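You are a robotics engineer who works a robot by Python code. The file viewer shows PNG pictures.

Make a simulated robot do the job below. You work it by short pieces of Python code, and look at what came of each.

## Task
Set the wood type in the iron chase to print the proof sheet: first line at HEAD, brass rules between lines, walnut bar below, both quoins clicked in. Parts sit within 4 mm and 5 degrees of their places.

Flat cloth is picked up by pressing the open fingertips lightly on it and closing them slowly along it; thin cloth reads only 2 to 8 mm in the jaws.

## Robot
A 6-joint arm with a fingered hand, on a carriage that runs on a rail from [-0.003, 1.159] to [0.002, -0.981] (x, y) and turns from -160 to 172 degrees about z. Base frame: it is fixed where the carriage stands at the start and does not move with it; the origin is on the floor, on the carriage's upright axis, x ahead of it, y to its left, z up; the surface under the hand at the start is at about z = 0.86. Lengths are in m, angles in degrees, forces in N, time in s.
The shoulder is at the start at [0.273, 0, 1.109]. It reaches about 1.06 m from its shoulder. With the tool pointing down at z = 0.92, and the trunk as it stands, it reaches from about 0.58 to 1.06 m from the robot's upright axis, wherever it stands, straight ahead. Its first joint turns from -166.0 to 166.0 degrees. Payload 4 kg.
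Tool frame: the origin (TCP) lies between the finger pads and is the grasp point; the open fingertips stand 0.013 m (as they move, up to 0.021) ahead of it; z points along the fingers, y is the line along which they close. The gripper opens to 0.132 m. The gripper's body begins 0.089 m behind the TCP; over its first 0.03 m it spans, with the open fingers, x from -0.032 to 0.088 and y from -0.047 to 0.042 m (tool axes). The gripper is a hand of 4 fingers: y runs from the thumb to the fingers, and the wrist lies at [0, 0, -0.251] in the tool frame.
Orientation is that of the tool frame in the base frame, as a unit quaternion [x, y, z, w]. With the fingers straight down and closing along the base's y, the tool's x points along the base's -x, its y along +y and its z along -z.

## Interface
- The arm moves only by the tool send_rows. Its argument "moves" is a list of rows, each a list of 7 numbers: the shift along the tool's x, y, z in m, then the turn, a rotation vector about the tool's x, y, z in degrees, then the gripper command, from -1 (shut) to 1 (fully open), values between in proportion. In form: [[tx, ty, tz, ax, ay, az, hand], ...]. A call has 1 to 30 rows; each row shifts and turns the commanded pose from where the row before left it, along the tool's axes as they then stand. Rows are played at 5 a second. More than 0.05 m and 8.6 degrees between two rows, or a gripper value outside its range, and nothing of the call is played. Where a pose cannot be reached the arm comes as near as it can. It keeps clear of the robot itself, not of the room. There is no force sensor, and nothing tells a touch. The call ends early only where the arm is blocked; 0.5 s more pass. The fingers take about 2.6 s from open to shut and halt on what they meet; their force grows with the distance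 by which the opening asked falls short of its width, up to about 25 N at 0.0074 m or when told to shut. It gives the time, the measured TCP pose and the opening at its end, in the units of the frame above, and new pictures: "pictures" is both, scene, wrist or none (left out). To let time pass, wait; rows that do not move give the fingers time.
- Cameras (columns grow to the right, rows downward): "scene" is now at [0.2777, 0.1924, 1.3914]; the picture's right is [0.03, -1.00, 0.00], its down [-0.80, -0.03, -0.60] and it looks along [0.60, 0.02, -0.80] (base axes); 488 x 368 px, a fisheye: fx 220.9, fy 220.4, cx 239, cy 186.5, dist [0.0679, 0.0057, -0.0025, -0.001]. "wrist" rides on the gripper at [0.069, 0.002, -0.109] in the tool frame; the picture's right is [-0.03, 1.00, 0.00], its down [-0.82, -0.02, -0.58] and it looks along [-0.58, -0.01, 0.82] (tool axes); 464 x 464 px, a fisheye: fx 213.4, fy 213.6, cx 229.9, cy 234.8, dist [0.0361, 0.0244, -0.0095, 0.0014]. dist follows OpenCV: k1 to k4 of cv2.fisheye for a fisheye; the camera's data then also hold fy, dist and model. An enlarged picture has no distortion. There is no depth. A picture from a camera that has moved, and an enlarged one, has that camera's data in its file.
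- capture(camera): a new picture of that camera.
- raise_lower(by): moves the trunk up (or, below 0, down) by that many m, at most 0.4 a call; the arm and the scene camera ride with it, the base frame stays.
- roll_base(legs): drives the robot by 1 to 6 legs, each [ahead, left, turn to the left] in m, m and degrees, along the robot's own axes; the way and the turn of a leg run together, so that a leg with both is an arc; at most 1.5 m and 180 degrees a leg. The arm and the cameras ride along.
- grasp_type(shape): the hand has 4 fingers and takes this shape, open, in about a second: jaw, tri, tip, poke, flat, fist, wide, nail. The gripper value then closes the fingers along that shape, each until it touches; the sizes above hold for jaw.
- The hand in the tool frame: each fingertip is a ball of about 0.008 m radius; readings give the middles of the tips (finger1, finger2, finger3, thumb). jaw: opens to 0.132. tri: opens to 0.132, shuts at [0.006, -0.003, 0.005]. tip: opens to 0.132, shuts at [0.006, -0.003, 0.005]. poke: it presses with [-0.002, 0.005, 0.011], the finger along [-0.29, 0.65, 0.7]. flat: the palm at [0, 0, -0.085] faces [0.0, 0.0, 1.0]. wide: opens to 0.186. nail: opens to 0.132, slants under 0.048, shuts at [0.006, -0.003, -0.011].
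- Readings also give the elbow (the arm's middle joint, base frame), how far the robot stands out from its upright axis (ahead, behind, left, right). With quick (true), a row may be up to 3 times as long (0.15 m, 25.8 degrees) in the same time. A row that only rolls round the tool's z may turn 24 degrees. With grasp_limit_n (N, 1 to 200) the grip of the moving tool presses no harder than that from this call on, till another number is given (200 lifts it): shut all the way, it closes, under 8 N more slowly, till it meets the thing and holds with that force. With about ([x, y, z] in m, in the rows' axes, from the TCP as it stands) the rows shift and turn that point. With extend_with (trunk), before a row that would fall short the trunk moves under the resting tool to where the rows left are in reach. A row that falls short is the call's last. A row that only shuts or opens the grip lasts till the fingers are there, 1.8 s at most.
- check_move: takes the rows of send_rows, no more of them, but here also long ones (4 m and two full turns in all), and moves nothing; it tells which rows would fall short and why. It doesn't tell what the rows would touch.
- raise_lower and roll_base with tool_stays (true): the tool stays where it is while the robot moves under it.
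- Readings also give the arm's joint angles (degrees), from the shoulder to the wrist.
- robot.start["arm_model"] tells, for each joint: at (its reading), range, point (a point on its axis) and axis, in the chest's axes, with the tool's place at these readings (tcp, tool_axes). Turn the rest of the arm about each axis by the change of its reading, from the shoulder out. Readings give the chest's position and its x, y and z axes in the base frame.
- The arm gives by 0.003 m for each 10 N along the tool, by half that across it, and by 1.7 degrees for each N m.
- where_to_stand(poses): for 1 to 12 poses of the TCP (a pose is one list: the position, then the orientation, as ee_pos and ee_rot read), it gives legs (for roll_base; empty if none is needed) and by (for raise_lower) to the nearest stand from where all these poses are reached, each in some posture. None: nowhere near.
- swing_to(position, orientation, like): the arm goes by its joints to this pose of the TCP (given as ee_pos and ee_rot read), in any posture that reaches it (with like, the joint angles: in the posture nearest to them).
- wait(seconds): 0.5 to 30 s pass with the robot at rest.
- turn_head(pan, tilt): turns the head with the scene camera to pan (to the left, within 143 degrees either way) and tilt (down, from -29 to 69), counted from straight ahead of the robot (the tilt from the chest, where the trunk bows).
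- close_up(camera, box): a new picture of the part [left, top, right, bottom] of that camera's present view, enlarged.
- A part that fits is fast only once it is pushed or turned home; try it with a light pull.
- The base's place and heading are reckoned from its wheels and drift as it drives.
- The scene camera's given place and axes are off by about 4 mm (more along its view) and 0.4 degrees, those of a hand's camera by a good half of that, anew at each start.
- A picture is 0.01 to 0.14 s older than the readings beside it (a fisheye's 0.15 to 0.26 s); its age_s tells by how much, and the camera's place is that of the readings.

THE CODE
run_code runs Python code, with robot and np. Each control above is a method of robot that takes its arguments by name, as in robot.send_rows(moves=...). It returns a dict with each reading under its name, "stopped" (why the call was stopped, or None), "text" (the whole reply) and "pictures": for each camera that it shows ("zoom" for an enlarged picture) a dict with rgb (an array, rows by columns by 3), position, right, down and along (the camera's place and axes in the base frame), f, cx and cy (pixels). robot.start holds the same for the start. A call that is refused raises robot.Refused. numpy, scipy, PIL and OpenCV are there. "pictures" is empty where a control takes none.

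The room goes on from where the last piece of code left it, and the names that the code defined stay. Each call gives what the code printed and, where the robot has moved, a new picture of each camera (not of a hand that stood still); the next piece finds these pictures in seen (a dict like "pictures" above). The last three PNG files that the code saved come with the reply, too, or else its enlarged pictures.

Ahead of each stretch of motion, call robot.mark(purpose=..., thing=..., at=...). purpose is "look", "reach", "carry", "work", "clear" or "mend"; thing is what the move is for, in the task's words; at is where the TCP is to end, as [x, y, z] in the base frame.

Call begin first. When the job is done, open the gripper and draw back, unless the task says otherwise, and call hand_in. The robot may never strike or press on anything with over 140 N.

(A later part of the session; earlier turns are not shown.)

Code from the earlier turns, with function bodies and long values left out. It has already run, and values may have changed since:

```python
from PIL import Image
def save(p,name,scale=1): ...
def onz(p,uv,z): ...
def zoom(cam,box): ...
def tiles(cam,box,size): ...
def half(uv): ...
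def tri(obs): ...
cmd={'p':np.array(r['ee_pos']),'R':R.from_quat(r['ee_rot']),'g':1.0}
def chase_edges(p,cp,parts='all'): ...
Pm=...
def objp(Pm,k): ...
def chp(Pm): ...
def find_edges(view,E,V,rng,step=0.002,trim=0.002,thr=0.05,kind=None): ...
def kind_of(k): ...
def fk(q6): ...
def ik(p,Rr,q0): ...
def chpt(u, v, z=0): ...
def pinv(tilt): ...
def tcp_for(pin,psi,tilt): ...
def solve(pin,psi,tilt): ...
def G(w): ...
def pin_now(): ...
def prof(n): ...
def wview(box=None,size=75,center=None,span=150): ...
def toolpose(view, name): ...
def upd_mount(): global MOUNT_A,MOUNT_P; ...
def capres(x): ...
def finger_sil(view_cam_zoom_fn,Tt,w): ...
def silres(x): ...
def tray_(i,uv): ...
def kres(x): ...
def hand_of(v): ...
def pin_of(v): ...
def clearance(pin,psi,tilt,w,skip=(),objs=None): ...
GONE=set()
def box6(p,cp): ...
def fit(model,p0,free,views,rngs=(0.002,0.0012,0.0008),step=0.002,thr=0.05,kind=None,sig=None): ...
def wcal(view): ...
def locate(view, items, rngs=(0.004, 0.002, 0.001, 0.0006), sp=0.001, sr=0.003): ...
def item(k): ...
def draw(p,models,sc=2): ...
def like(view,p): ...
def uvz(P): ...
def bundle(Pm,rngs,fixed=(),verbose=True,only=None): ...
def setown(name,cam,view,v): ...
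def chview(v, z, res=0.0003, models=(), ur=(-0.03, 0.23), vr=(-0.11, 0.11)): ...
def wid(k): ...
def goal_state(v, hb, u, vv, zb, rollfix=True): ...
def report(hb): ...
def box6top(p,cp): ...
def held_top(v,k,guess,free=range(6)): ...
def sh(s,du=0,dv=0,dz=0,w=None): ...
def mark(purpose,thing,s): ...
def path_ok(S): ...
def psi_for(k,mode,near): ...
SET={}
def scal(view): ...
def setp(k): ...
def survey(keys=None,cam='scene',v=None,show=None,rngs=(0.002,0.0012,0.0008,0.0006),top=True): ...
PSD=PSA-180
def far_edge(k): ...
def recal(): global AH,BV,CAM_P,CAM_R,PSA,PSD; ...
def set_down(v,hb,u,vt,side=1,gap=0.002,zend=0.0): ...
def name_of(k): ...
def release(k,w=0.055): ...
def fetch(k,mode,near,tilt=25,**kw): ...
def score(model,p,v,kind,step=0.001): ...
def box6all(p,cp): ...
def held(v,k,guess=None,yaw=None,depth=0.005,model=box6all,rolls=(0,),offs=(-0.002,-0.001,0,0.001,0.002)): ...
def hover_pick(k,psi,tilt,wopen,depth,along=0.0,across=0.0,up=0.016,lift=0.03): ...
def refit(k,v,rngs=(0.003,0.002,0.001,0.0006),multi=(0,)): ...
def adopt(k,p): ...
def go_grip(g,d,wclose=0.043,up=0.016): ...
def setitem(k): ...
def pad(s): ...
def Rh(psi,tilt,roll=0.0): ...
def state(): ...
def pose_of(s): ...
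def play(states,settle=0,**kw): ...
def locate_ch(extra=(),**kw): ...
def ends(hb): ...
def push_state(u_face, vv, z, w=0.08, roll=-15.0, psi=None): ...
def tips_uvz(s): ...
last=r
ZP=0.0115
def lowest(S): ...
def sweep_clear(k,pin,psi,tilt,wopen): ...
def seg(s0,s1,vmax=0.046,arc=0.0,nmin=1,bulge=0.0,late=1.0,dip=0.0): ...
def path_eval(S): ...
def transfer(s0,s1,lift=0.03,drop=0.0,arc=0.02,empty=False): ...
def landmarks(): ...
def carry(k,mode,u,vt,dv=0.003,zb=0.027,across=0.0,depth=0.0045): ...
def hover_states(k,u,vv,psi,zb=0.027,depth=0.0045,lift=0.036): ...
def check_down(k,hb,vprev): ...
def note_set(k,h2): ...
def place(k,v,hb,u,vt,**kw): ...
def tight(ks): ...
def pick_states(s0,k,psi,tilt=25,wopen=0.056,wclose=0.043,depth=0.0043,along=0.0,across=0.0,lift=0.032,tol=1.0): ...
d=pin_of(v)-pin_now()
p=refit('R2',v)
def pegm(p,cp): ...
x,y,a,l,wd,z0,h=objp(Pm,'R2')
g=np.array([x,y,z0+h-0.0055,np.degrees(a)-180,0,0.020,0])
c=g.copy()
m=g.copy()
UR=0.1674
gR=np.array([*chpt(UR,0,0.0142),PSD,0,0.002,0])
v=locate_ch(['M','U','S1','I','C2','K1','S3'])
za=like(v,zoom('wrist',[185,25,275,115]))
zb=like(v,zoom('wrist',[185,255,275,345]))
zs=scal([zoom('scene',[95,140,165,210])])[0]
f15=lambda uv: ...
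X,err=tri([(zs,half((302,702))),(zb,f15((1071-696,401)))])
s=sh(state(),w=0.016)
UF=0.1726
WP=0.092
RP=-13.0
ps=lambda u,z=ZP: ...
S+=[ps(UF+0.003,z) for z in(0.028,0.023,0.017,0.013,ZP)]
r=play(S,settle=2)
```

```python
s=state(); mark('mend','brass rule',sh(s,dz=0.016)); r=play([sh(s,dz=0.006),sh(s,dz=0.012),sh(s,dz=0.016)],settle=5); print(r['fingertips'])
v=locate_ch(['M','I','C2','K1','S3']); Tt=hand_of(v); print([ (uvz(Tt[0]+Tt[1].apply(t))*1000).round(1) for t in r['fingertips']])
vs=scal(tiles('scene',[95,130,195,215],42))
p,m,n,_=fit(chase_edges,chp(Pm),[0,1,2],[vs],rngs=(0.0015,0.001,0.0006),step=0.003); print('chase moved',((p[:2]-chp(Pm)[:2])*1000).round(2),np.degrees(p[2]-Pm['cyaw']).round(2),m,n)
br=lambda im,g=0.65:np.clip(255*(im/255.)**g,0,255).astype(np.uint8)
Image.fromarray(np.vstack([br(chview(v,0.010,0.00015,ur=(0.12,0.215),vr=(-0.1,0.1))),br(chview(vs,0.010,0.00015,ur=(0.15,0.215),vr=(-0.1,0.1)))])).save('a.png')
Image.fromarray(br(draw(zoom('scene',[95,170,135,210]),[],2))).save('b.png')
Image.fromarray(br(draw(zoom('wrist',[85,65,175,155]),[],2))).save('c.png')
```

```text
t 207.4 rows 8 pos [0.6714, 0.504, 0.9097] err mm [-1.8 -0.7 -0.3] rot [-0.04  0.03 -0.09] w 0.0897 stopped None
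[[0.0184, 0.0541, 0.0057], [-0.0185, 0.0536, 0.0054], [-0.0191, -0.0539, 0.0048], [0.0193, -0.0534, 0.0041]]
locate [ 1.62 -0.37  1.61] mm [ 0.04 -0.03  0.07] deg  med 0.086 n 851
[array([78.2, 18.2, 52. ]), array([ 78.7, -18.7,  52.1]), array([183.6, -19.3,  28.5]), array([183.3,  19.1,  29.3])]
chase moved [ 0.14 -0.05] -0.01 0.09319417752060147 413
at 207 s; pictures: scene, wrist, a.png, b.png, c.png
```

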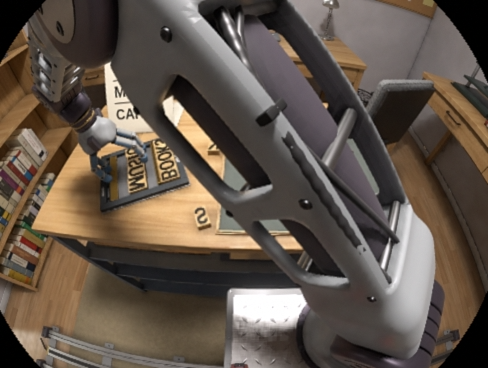

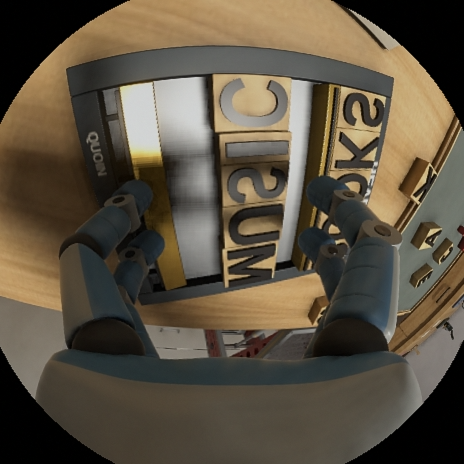

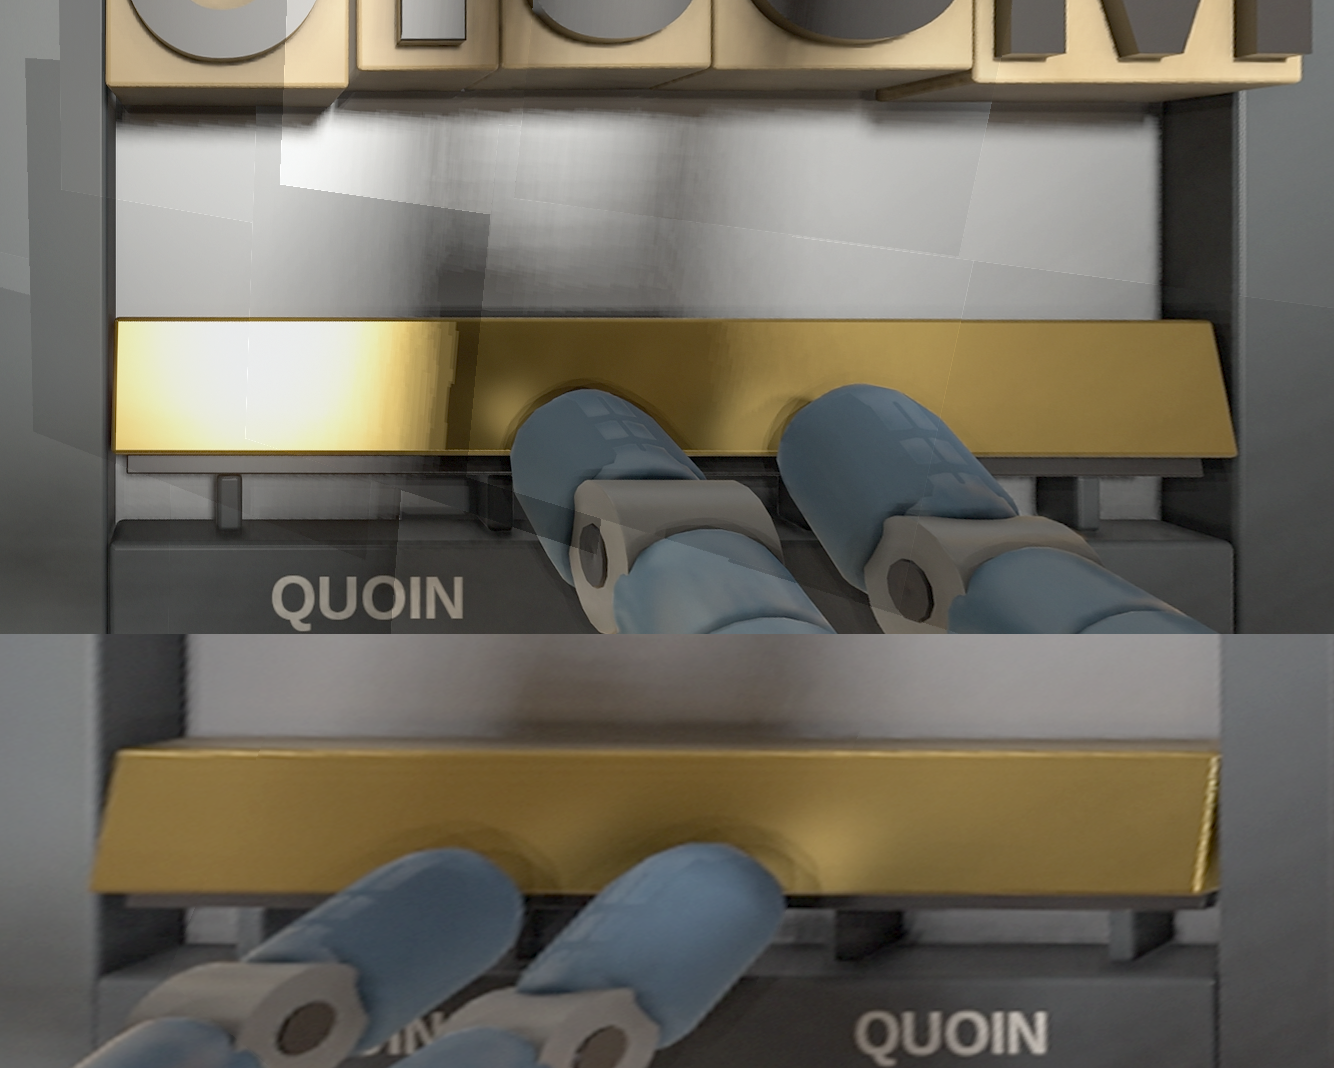

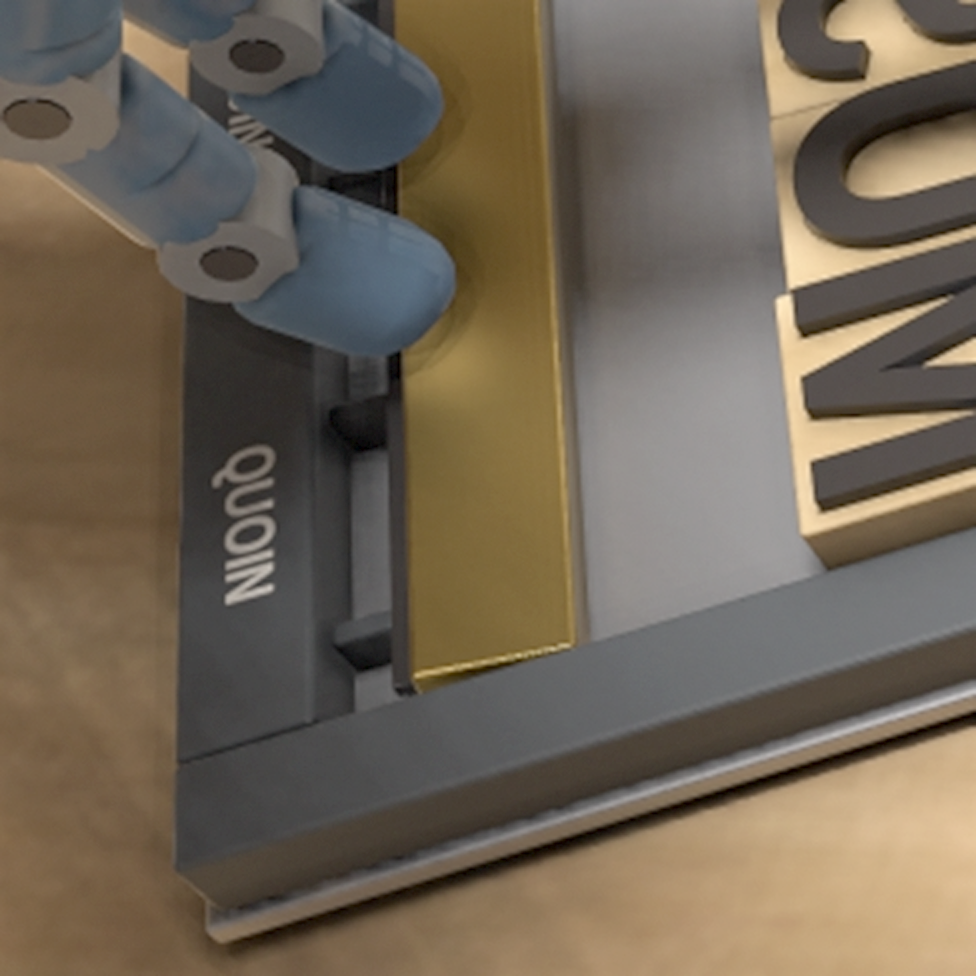

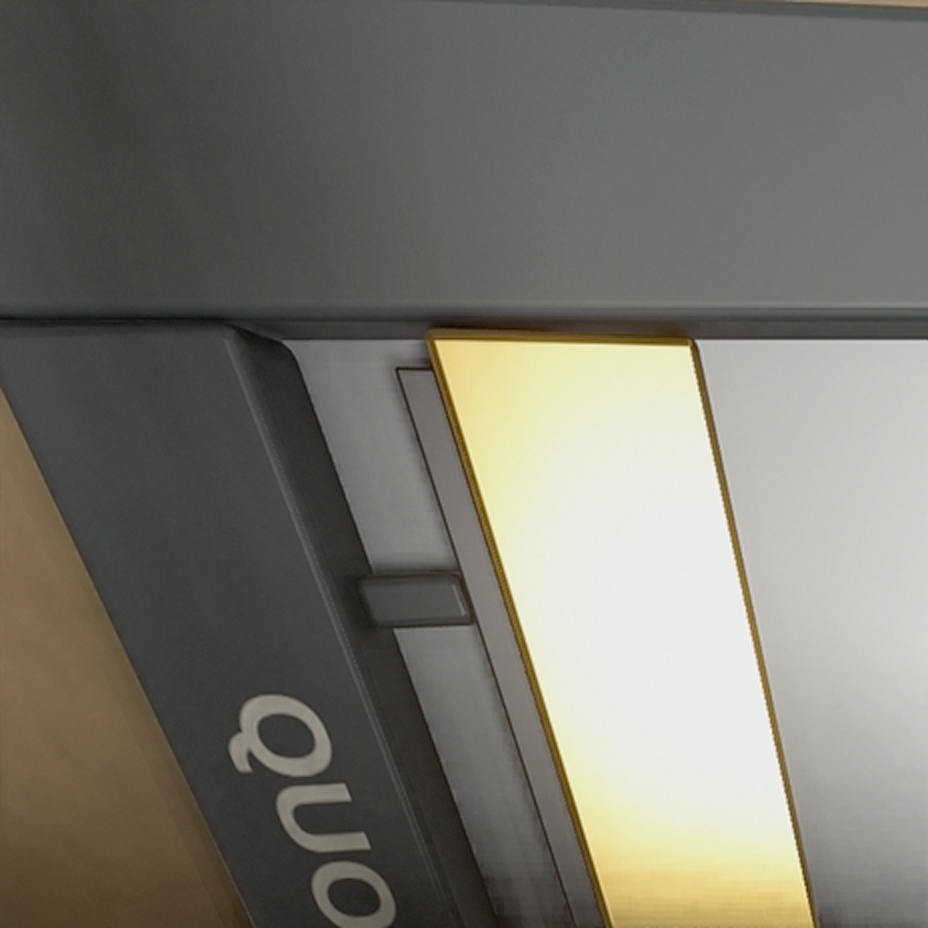

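```python
def tipc(uc,z,vv=0): return push_state(uc-0.008,vv,z,w=WP,roll=RP)
S=[tipc(0.182,0.023),tipc(0.182,0.0205),tipc(0.180,0.0188),tipc(0.176,0.0170),tipc(0.171,0.0164)]+[tipc(u,0.0164) for u in(0.164,0.157,0.150,0.143,0.136,0.130,0.125,0.122)]
assert path_ok(S); mark('mend','brass rule',S[-1]); r=play(S,settle=3); print(r['fingertips'])
LM=['B','O1','K1','S3','R1']
def look_ch():
    V=wview([0,10,464,360],size=80); v=locate(V,[item('CH'),item('K2')]+[setitem(k) for k in LM],rngs=(0.003,0.002,0.001,0.0006),sp=0.001); Tt=hand_of(v)
    print('tips',[(uvz(Tt[0]+Tt[1].apply(t))*1000).round(1).tolist() for t in last['fingertips']],'cmd',tips_uvz(state()).round(1).tolist()); return v
v=look_ch()
Image.fromarray(br(chview(v,0.010,0.0002,ur=(0.03,0.21),vr=(-0.1,0.1)))).save('a.png'); Image.fromarray(br(draw(zoom('scene',[110,140,180,210]),[],2),0.8)).save('b.png')
```

```text
joint margins [106.  76.  60. 151.  48.  42.] max step 0.9 min |j6| None end [-53.  38.  87. -13.  62. 126.]
t 210.7 rows 16 pos [0.6966, 0.448, 0.8988] err mm [-1.5 -0.4 -0.1] rot [-0.04  0.03 -0.09] w 0.0918 stopped None
[[0.0184, 0.0541, 0.0057], [-0.0185, 0.0536, 0.0054], [-0.0191, -0.0539, 0.0048], [0.0193, -0.0534, 0.0041]]
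locate [1.07 0.47 0.21] mm [ 0.07 -0.07 -0.03] deg  med 0.112 n 964
tips [[17.1, 18.3, 40.3], [17.7, -18.6, 40.5], [122.6, -19.2, 16.9], [122.3, 19.2, 17.7]] cmd [[16.8, 0.0, 40.7], [122.0, -0.0, 16.4]]
at 211 s; pictures: scene, wrist, a.png, b.png
```

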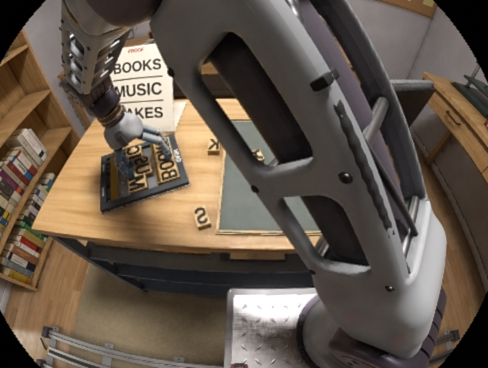

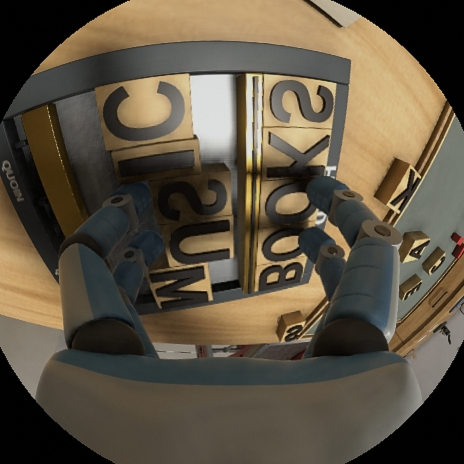

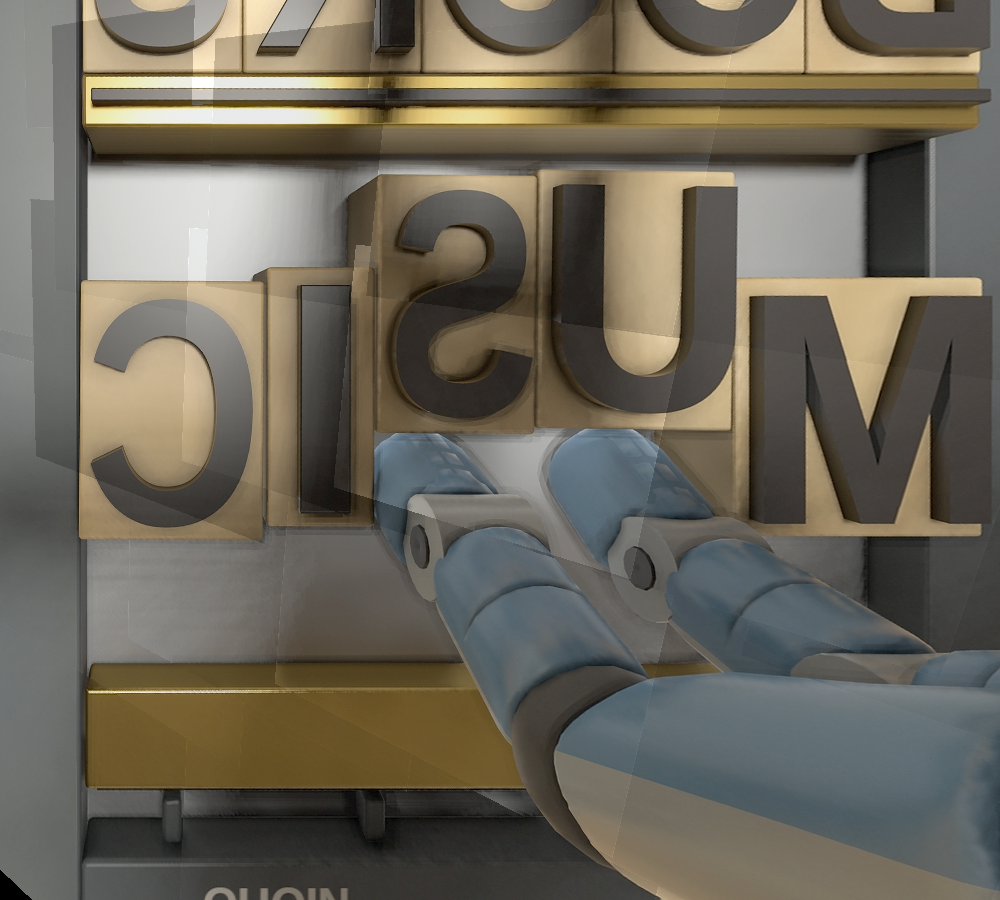

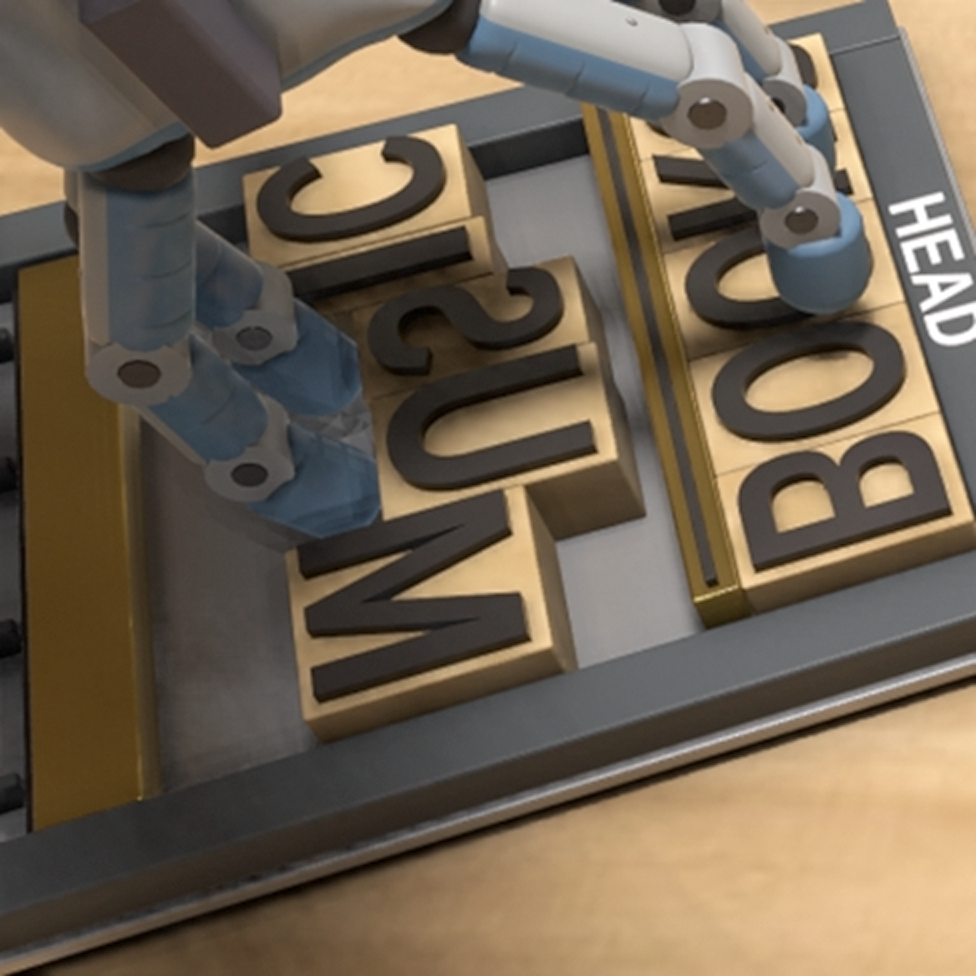

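```python
S=[tipc(0.130,0.018),tipc(0.150,0.023),tipc(0.175,0.026),tipc(0.190,0.025),tipc(0.1935,0.021),tipc(0.1935,0.0165),tipc(0.193,0.0148),tipc(0.190,0.0142),tipc(0.185,0.014),tipc(0.179,0.014),tipc(0.173,0.014)]
assert path_ok(S); mark('mend','brass rule',S[-1]); r=play(S,settle=3); print(r['fingertips'])
v=look_ch()
Image.fromarray(br(chview(v,0.010,0.0002,ur=(0.03,0.21),vr=(-0.1,0.1)))).save('a.png'); Image.fromarray(br(draw(zoom('scene',[100,145,165,210]),[],2),0.8)).save('b.png')
```

```text
joint margins [105.  75.  61. 151.  47.  42.] max step 3.4 min |j6| None end [-57.  42.  81. -12.  65. 129.]
t 213.9 rows 14 pos [0.6764, 0.4969, 0.9003] err mm [-1.1  1.9  3.8] rot [1.09 0.28 0.03] w 0.0927 stopped None
[[0.0184, 0.0541, 0.0057], [-0.0185, 0.0536, 0.0054], [-0.0191, -0.0539, 0.0048], [0.0176, -0.0535, 0.0047]]
locate [ 1.05  1.37 -0.96] mm [ 0.08 -0.17 -0.02] deg  med 0.087 n 855
tips [[69.9, 18.5, 40.9], [70.5, -18.4, 41.0], [175.8, -18.8, 19.3], [175.4, 17.9, 19.6]] cmd [[67.8, 0.0, 38.3], [173.0, 0.0, 14.0]]
at 214 s; pictures: scene, wrist, a.png, b.png
```

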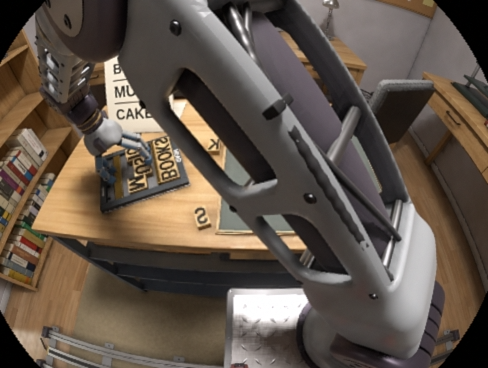

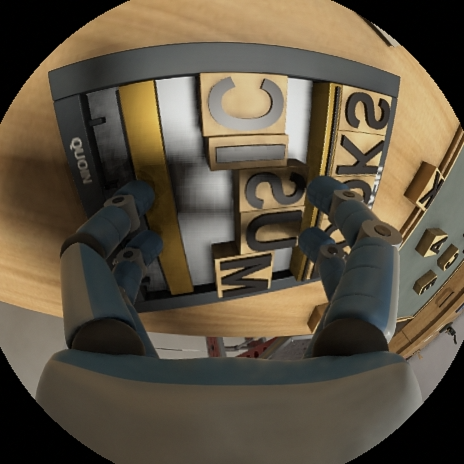

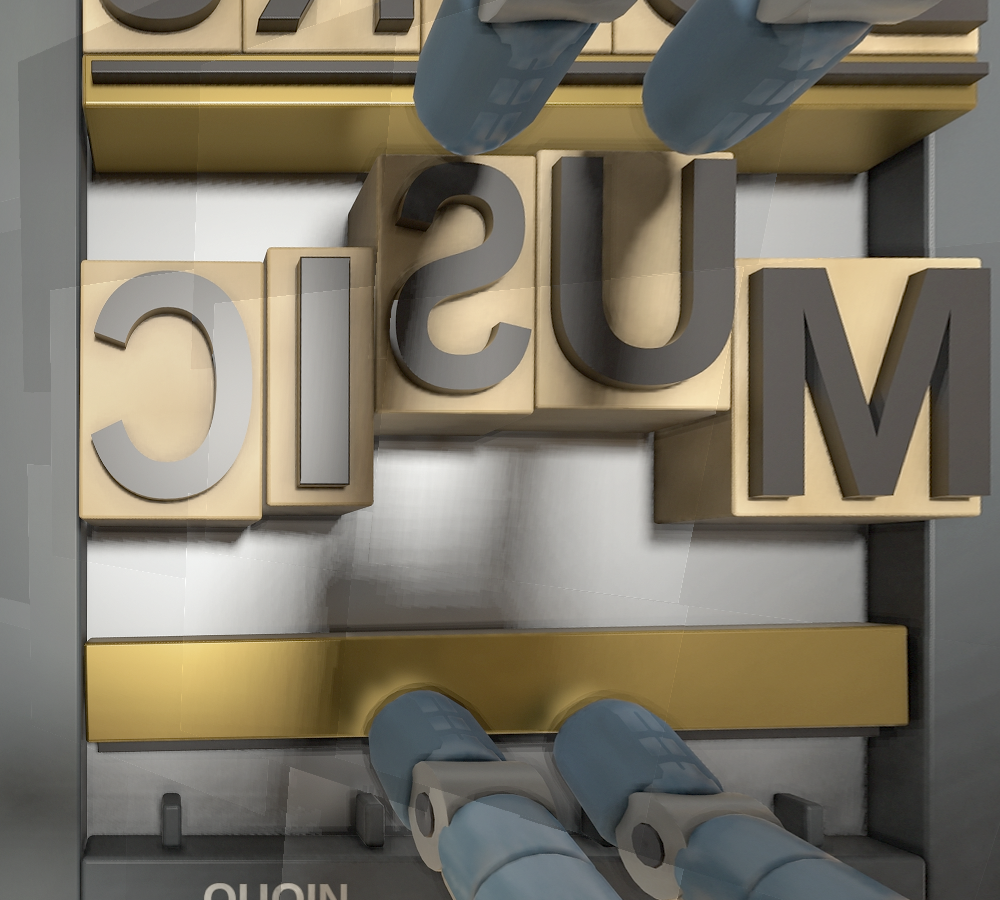

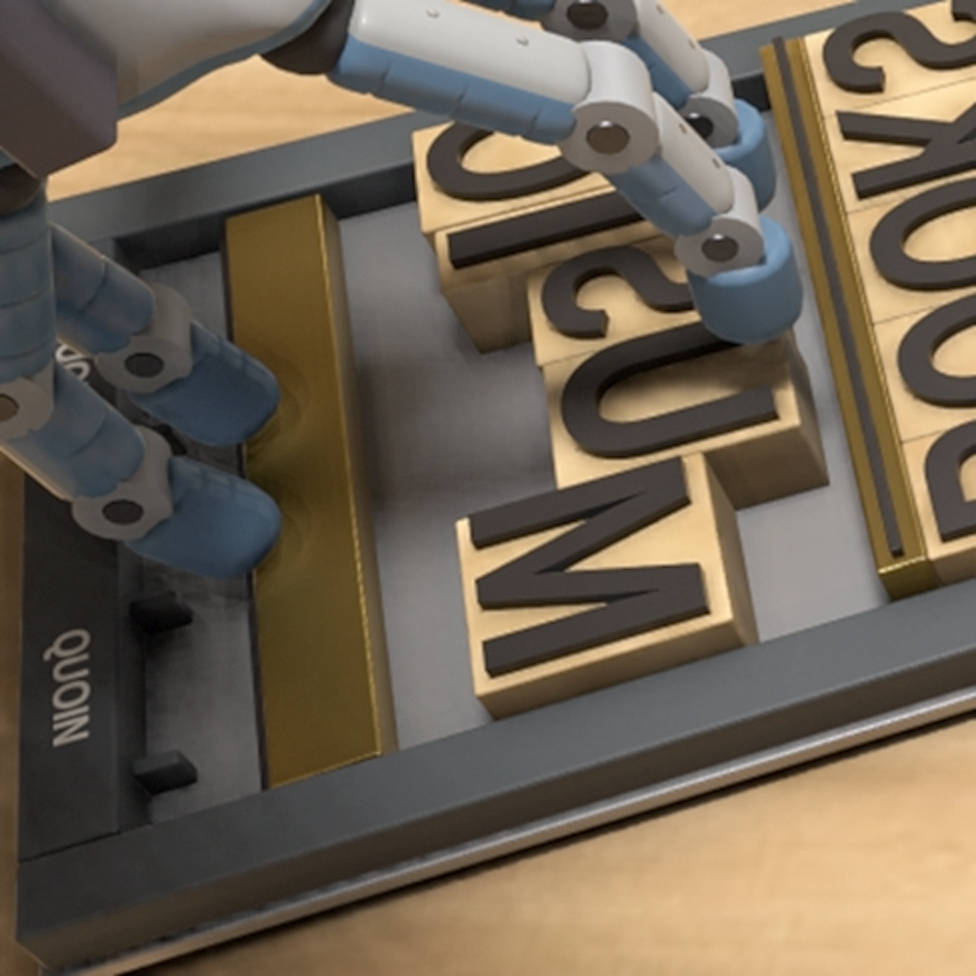

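```python
S=[tipc(0.174,0.020),tipc(0.180,0.0225),tipc(0.187,0.021),tipc(0.1885,0.0165),tipc(0.188,0.0138),tipc(0.185,0.0132),tipc(0.180,0.0128),tipc(0.174,0.0126),tipc(0.168,0.0126)]
assert path_ok(S); r=play(S,settle=3); print(r['fingertips'])
v=look_ch()
Image.fromarray(br(chview(v,0.010,0.0002,ur=(0.03,0.21),vr=(-0.1,0.1)))).save('a.png'); Image.fromarray(br(draw(zoom('scene',[105,160,150,205]),[],2),0.8)).save('b.png')
```

```text
joint margins [106.  75.  65. 152.  48.  42.] max step 1.2 min |j6| None end [-57.  41.  82. -12.  65. 129.]
t 216.4 rows 12 pos [0.6789, 0.4908, 0.8952] err mm [-0.6  0.4  0.1] rot [-0.01 -0.08 -0.07] w 0.0929 stopped None
[[0.0184, 0.0541, 0.0057], [-0.0185, 0.0536, 0.0054], [-0.0191, -0.0539, 0.0048], [0.0189, -0.0539, 0.0052]]
locate [ 1.29 -0.07 -0.41] mm [-0.03 -0.1   0.05] deg  med 0.08 n 820
tips [[63.3, 18.3, 36.3], [63.8, -18.6, 36.5], [168.7, -19.2, 13.0], [168.7, 18.8, 12.6]] cmd [[62.8, 0.0, 36.9], [168.0, 0.0, 12.6]]
at 216 s; pictures: scene, wrist, a.png, b.png
```

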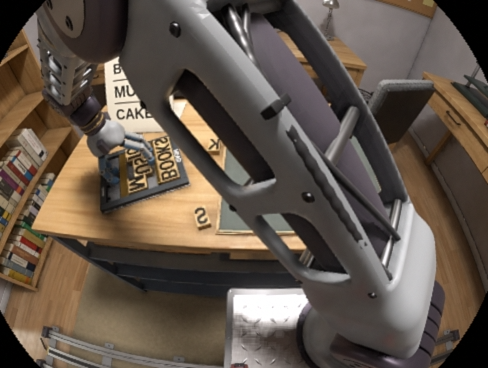

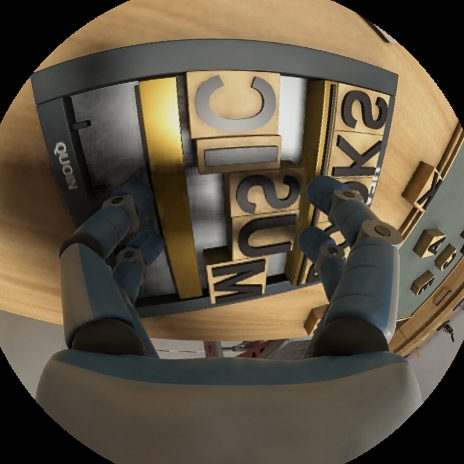

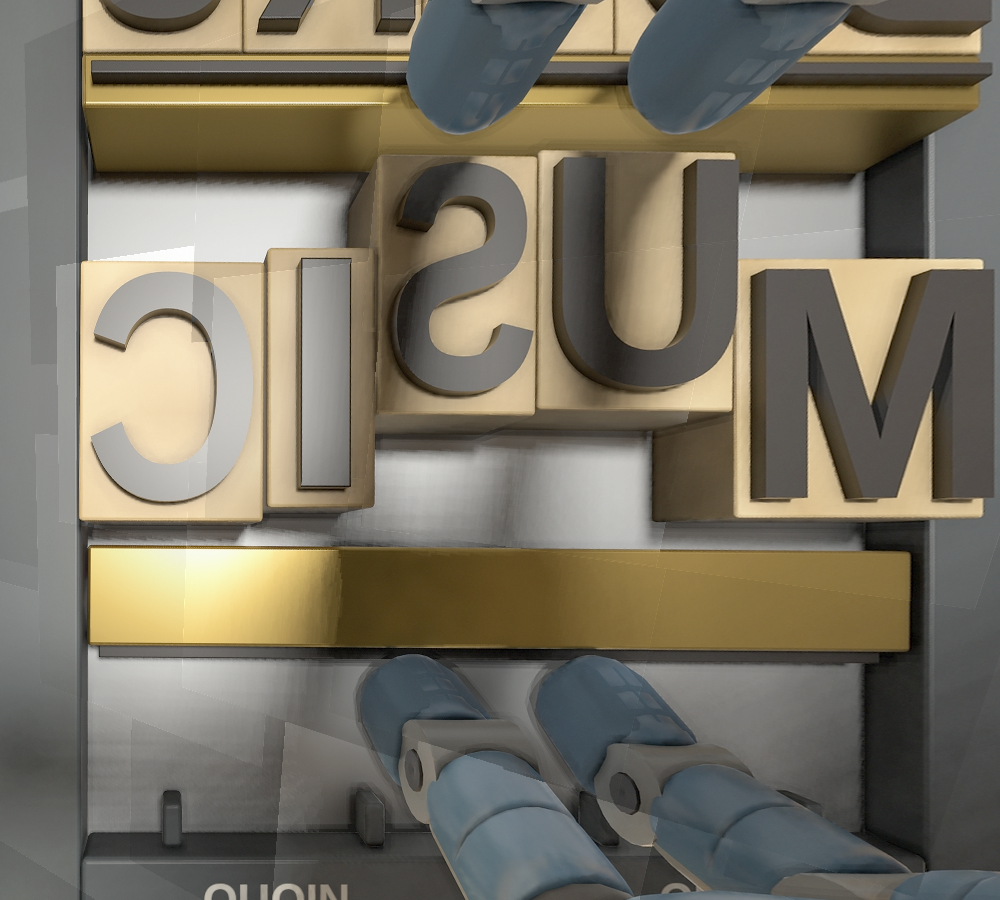

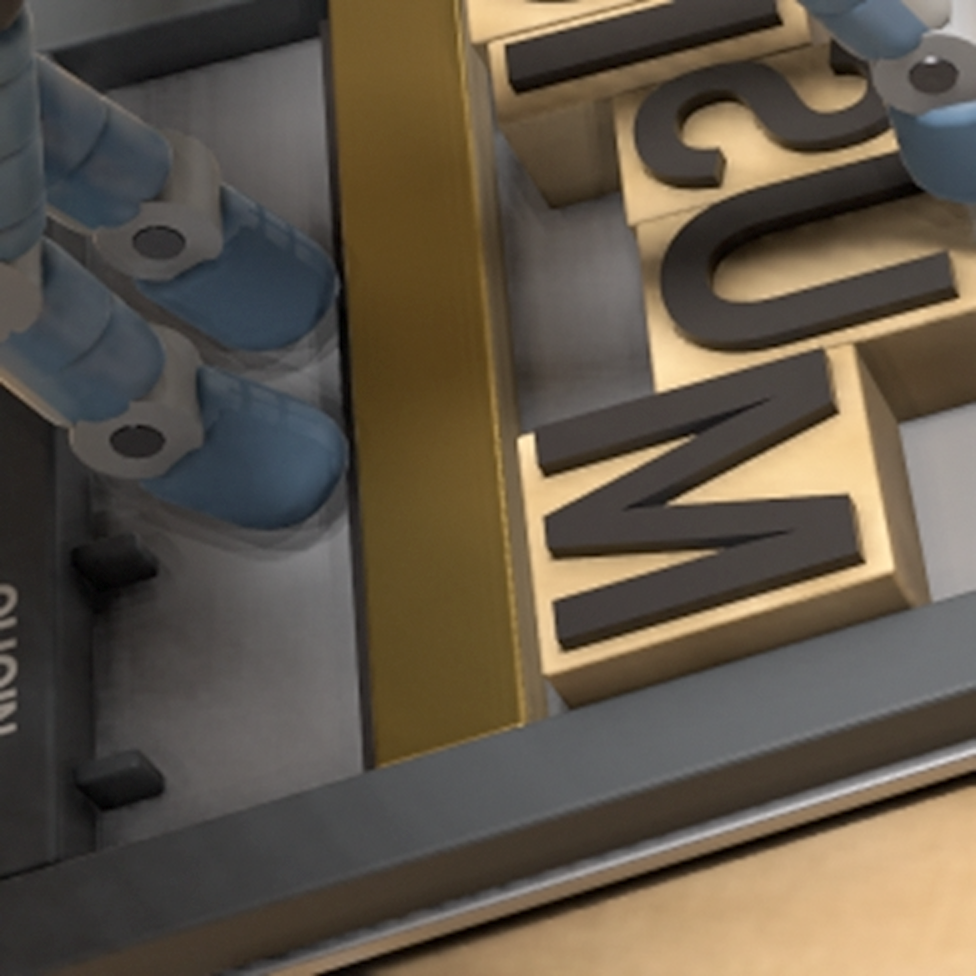

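```python
S=[tipc(u,0.0124) for u in(0.162,0.155,0.148,0.142,0.137,0.1345,0.1335)]
r=play(S,settle=3); v=look_ch()
Image.fromarray(br(chview(v,0.010,0.0002,ur=(0.03,0.17),vr=(-0.1,0.1)))).save('a.png')
for k in('M','U','S1','I','C2'): SET[k]=(0.0819,SET[k][1],0)
survey(['M','U','S1','I','C2'],v=v);
```

```text
t 218.6 rows 10 pos [0.6912, 0.4587, 0.8957] err mm [-2.3 -0.2  0.8] rot [ 0.23 -0.13  0.06] w 0.0938 stopped None
locate [1.61 1.   0.09] mm [ 0.07 -0.17  0.01] deg  med 0.107 n 889
tips [[29.5, 18.1, 36.6], [30.1, -18.8, 36.7], [135.1, -17.8, 11.9], [134.9, 17.8, 12.3]] cmd [[28.3, 0.0, 36.7], [133.5, -0.0, 12.4]]
M   u 83.1 (59.2..107.1) v -60.91 (-83.92..-37.91) yaw -0.19 med 0.05 [29 27  3 27]
U   u 83.0 (59.1..106.9) v -19.03 (-37.28..-0.77) yaw -0.01 med 0.04 [29 21 10 21]
S1  u 82.9 (59.0..106.9) v 13.62 (-1.04..28.28) yaw -0.06 med 0.05 [29 16 29 16]
I   u 81.5 (57.6..105.5) v 38.42 (28.45..48.40) yaw -0.04 med 0.06 [29  0 29 10]
C2  u 82.8 (58.8..106.7) v 66.03 (49.09..82.97) yaw -0.10 med 0.02 [29 19 29 19]
at 219 s; pictures: scene, wrist, a.png
```

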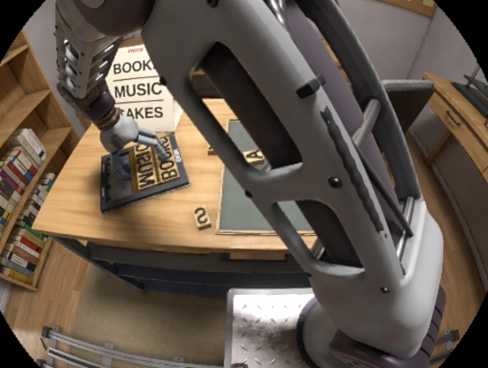

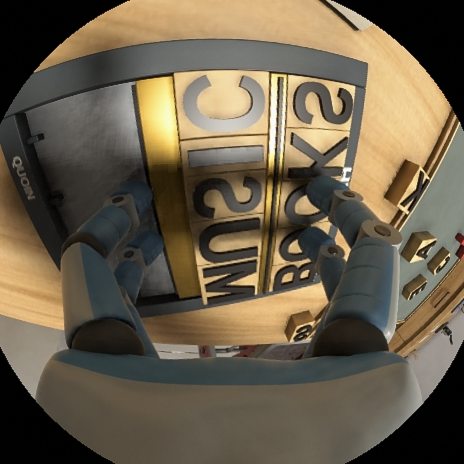

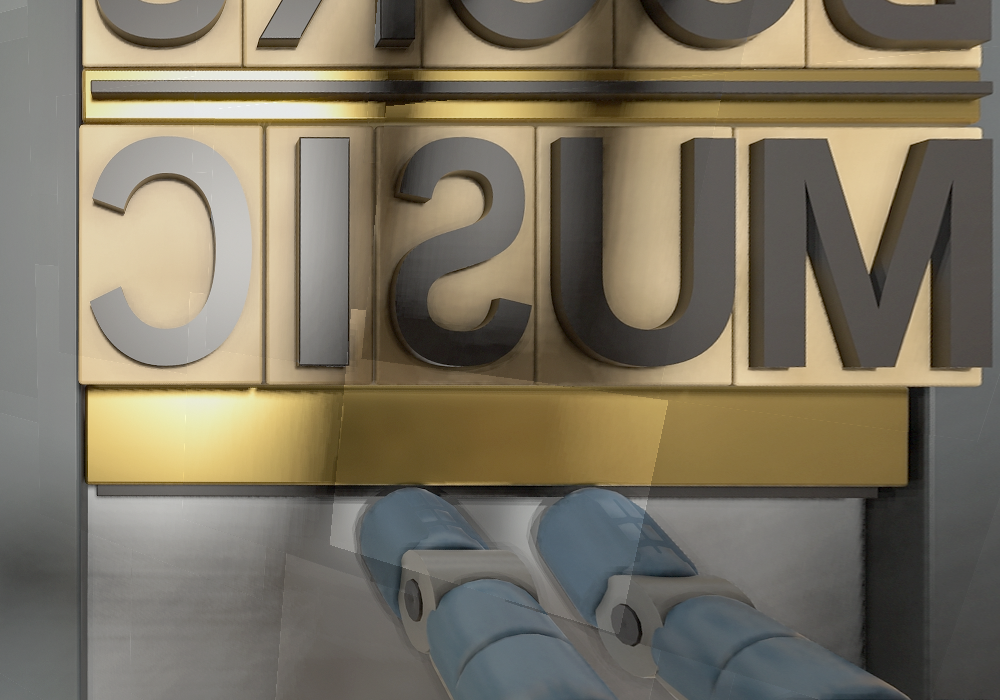

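```python
import inspect
print(state(), cmd)
```

```text
[ 6.93945427e-01  4.57843361e-01  8.90012299e-01 -1.56100057e+02
  0.00000000e+00  9.20000000e-02 -1.30000000e+01] {'p': array([0.69348974, 0.45887167, 0.89488415]), 'R': Rotation.from_matrix(array([[ 0.91425436,  0.39475695,  0.09113682],
                            [ 0.40514068, -0.89082208, -0.20566248],
                            [ 0.        ,  0.22495105, -0.97437006]])), 'g': -0.010752688172043001, 'psi': np.float64(-156.10005704454193), 'tilt': np.float64(0.0), 'w': np.float64(0.092), 'wmax': 0.186, 'roll': np.float64(-13.0)}
at 219 s; pictures: none, as the robot has not moved
```

```python
print(SET, GONE, LM)
print(tips_uvz(state()))
z=robot.close_up(camera='scene',box=[90,110,210,230]); Image.fromarray(z['pictures']['zoom']['rgb']).save('a.png')
z=robot.capture(camera='wrist'); Image.fromarray(z['pictures']['wrist']['rgb']).resize((928,928)).save('b.png')
```

```text
{'B': (np.float64(0.02428504047313579), np.float64(-0.06758066251392829), np.float64(0.0018197520007370294)), 'O1': (np.float64(0.024267194120276975), np.float64(-0.0339282339535426), np.float64(-0.0002713868772625805)), 'O2': (np.float64(0.024259857134279375), np.float64(0.001463826757632989), np.float64(0.0013454904403837897)), 'K1': (np.float64(0.02426899810310787), np.float64(0.035782968908415945), np.float64(0.002337586920878154)), 'S3': (np.float64(0.024262186176976633), np.float64(0.06807919883070179), np.float64(0.003373100301126364)), 'R1': (np.float64(0.052869562831055435), np.float64(-0.0003334623001225565), np.float64(0.00043906859617282024)), 'M': (np.float64(0.08314745295867473), np.float64(-0.060911503985197485), np.float64(-0.0032744670238269435)), 'U': (np.float64(0.08297360176406472), np.float64(-0.019026246180877292),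 np.float64(-9.907926415597679e-05)), 'S1': (np.float64(0.08293991398929751), np.float64(0.01361893708300106), np.float64(-0.001112107301627585)), 'I': (np.float64(0.08153031049514266), np.float64(0.03842377133042617), np.float64(-0.0006621341502963674)), 'C2': (np.float64(0.0827604139811112), np.float64(0.06603247181830865), np.float64(-0.0016949732977546983))} {'S3', 'U', 'S1', 'M', 'O2', 'O1', 'B', 'R2', 'K1', 'I', 'R1', 'C2'} ['B', 'O1', 'K1', 'S3', 'R1']
[[ 2.82680330e+01  6.13555987e-14  3.66947139e+01]
 [ 1.33500000e+02 -7.76809876e-15  1.24000000e+01]]
at 219 s; pictures: a.png, b.png
```

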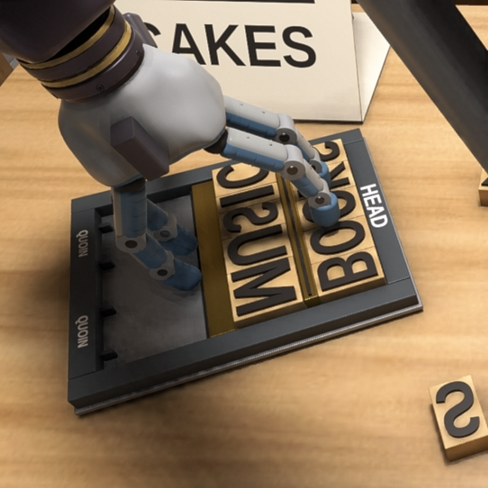

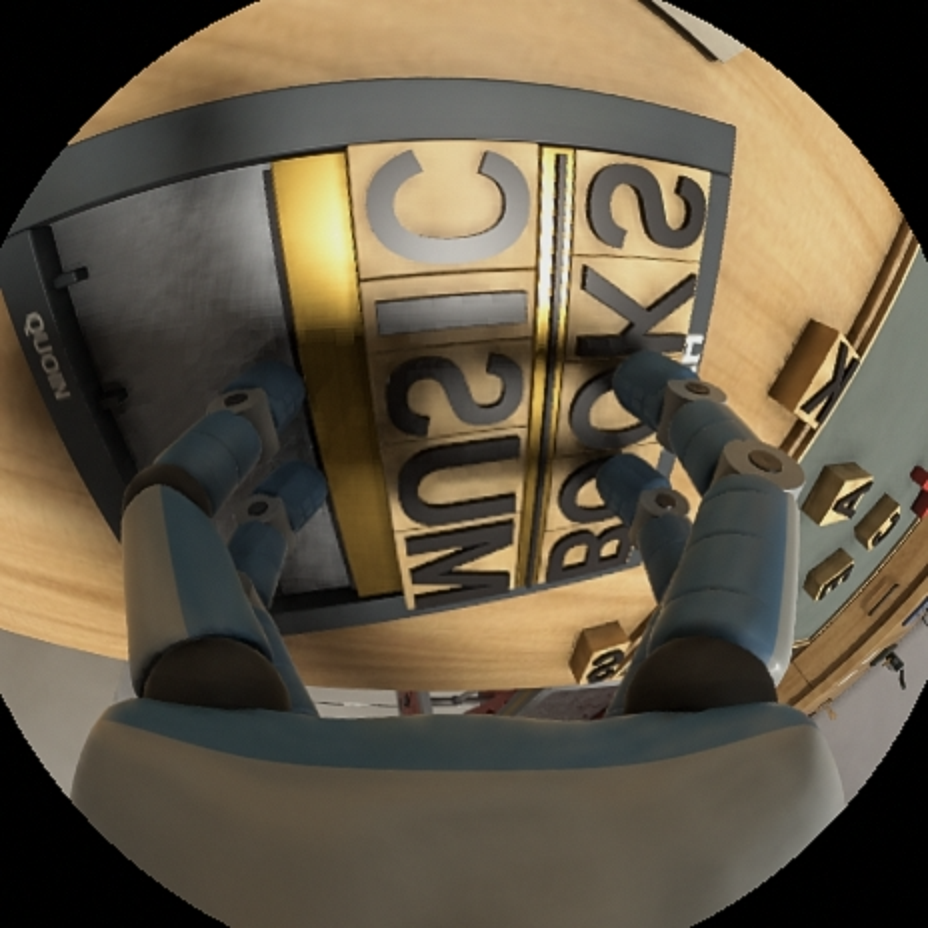

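```python
arc=[(26.5,12.4),(25.5,13.7),(24.9,15.8),(24.2,17.9),(22.6,21.3),(20.1,24.5),(17.3,27.0),(14,28.8),(10.5,29.6),(7.5,30),(6,30.5)]
S=[tipc((105.8+x-0.7)/1000,z/1000) for x,z in arc]
assert path_ok(S)
mark('mend','brass rule',S[-1])
r=play(S,settle=3)
z=robot.close_up(camera='scene',box=[110,125,190,205]); Image.fromarray(z['pictures']['zoom']['rgb']).save('a.png')
z=robot.close_up(camera='wrist',box=[90,60,330,320]); Image.fromarray(z['pictures']['zoom']['rgb']).save('b.png')
print(r['fingertips'])
```

```text
joint margins [110.  79.  59. 151.  52.  45.] max step 0.4 min |j6| None end [-53.  37.  88. -13.  63. 125.]
t 221.5 rows 14 pos [0.7017, 0.4393, 0.9135] err mm [-0.9  0.9  0.5] rot [ 0.1  -0.04  0.04] w 0.0917 stopped None
[[0.0184, 0.0541, 0.0057], [-0.0185, 0.0536, 0.0054], [-0.0182, -0.0544, 0.0049], [0.0181, -0.0543, 0.0044]]
at 222 s; pictures: scene, wrist, a.png, b.png
```

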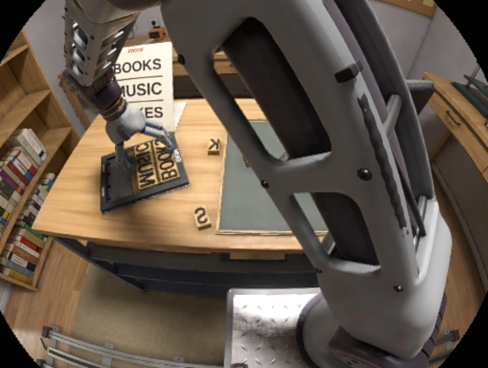

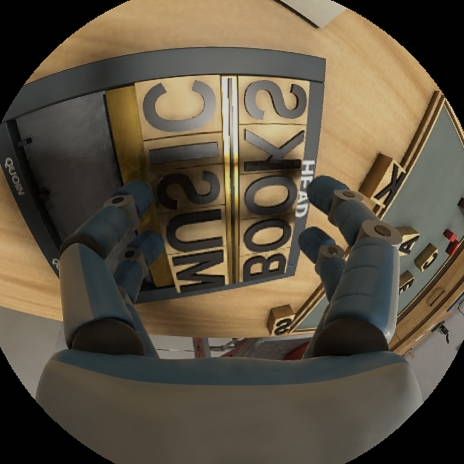

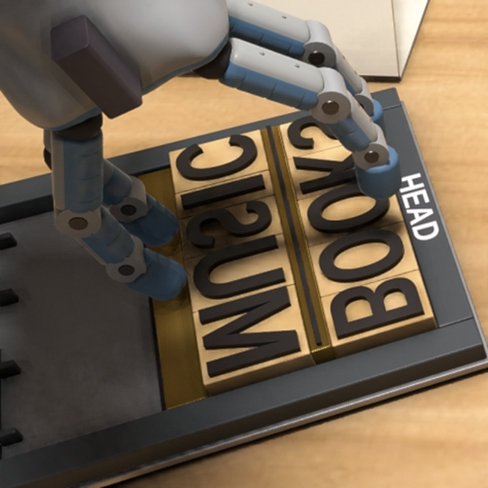

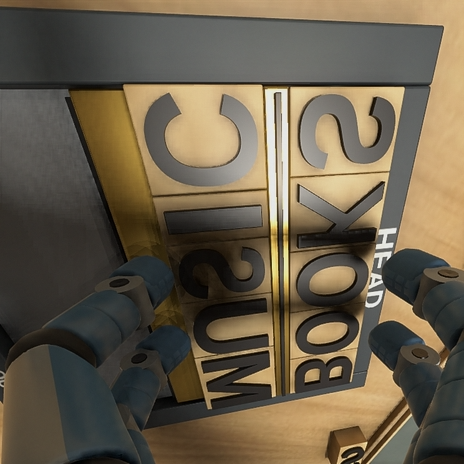

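```python
s0=state(); WP=0.128; RP=-11.0
s1=tipc(0.142,0.028)
S=seg(s0,s1,nmin=4)
S+=[s1,s1]+[tipc(0.1415,z) for z in (0.022,0.015,0.0115,0.010)]
assert path_ok(S)
print([tips_uvz(s).round(1)[:,[0,2]].tolist() for s in S])
mark('mend','brass rule',S[-1])
r=play(S,settle=3)
print(r['fingertips'])
v=look_ch()
z=robot.close_up(camera='scene',box=[110,125,190,205]); Image.fromarray(br(z['pictures']['zoom']['rgb'])).save('a.png')
z=robot.close_up(camera='wrist',box=[60,130,200,290]); Image.fromarray(br(z['pictures']['zoom']['rgb'])).save('b.png')
```

```text
joint margins [111.  80.  59. 151.  53.  47.] max step 0.8 min |j6| None end [-53.  38.  88. -11.  60. 125.]
[[[5.0, 55.0], [116.2, 30.0]], [[3.3, 55.3], [126.5, 29.1]], [[1.5, 55.4], [136.8, 28.3]], [[0.6, 55.5], [142.0, 28.0]], [[0.6, 55.5], [142.0, 28.0]], [[0.6, 55.5], [142.0, 28.0]], [[0.1, 49.5], [141.5, 22.0]], [[0.1, 42.5], [141.5, 15.0]], [[0.1, 39.0], [141.5, 11.5]], [[0.1, 37.5], [141.5, 10.0]]]
t 224.2 rows 13 pos [0.6967, 0.4495, 0.8949] err mm [-0.9 -0.   0.8] rot [-0.22 -0.18 -0.01] w 0.1265 stopped None
[[0.0179, 0.0727, 0.0051], [-0.018, 0.0718, 0.0054], [-0.0173, -0.0719, 0.0048], [0.0184, -0.0728, 0.0053]]
locate [0.87 1.09 0.1 ] mm [ 0.02 -0.08  0.05] deg  med 0.113 n 959
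tips [[0.1, 18.2, 38.2], [0.9, -17.7, 37.7], [142.0, -16.9, 10.5], [142.8, 18.8, 9.9]] cmd [[0.1, 0.0, 37.5], [141.5, 0.0, 10.0]]
at 224 s; pictures: scene, wrist, a.png, b.png
```

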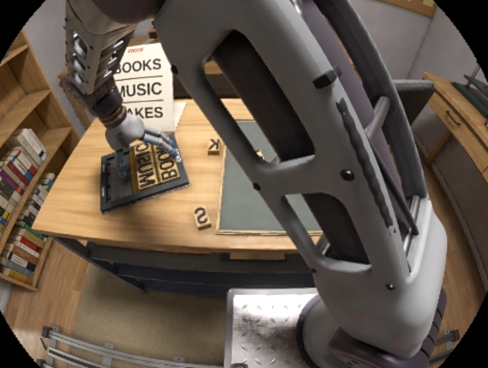

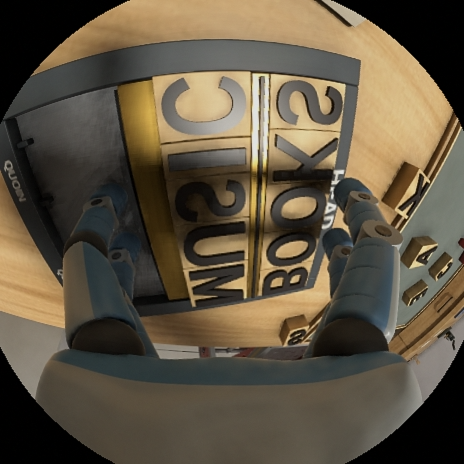

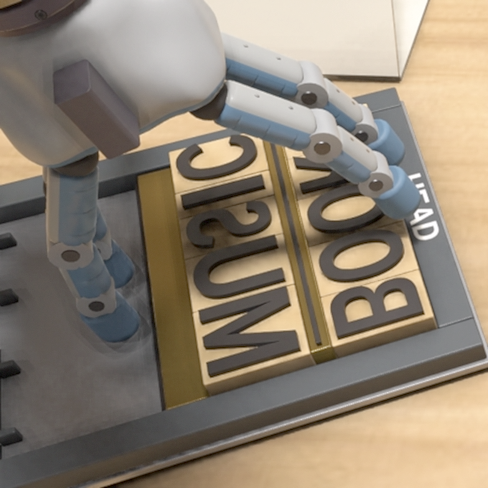

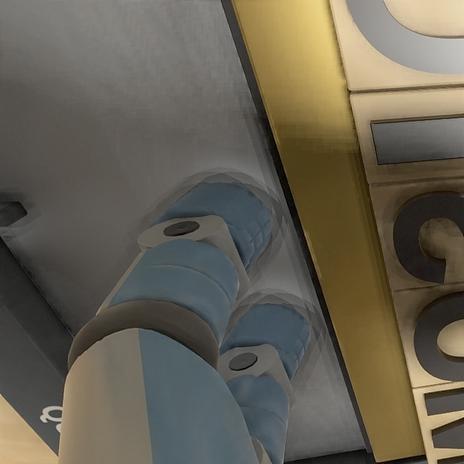

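```python
S=[tipc(0.139,0.0088),tipc(0.135,0.0086),tipc(0.132,0.0086)]
mark('mend','brass rule',S[-1])
r=play(S,settle=3)
print(r['fingertips'])
v=look_ch()
z=robot.close_up(camera='scene',box=[120,145,165,190]); Image.fromarray(br(z['pictures']['zoom']['rgb'])).save('a.png')
z=robot.close_up(camera='wrist',box=[60,130,200,290]); Image.fromarray(br(z['pictures']['zoom']['rgb'])).save('b.png')
```

```text
t 225.9 rows 6 pos [0.6998, 0.4422, 0.893] err mm [-1.7  1.4  0.3] rot [ 0.4   0.18 -0.02] w 0.1286 stopped None
[[0.0179, 0.0727, 0.0051], [-0.018, 0.0718, 0.0054], [-0.0178, -0.074, 0.0055], [0.0182, -0.073, 0.0045]]
locate [-0.32  0.08  0.71] mm [-0.06 -0.09 -0.01] deg  med 0.11 n 968
tips [[-8.3, 17.9, 36.6], [-7.5, -18.0, 36.0], [135.8, -17.6, 8.9], [135.0, 18.3, 10.2]] cmd [[-9.4, 0.0, 36.1], [132.0, 0.0, 8.6]]
at 226 s; pictures: scene, wrist, a.png, b.png
```

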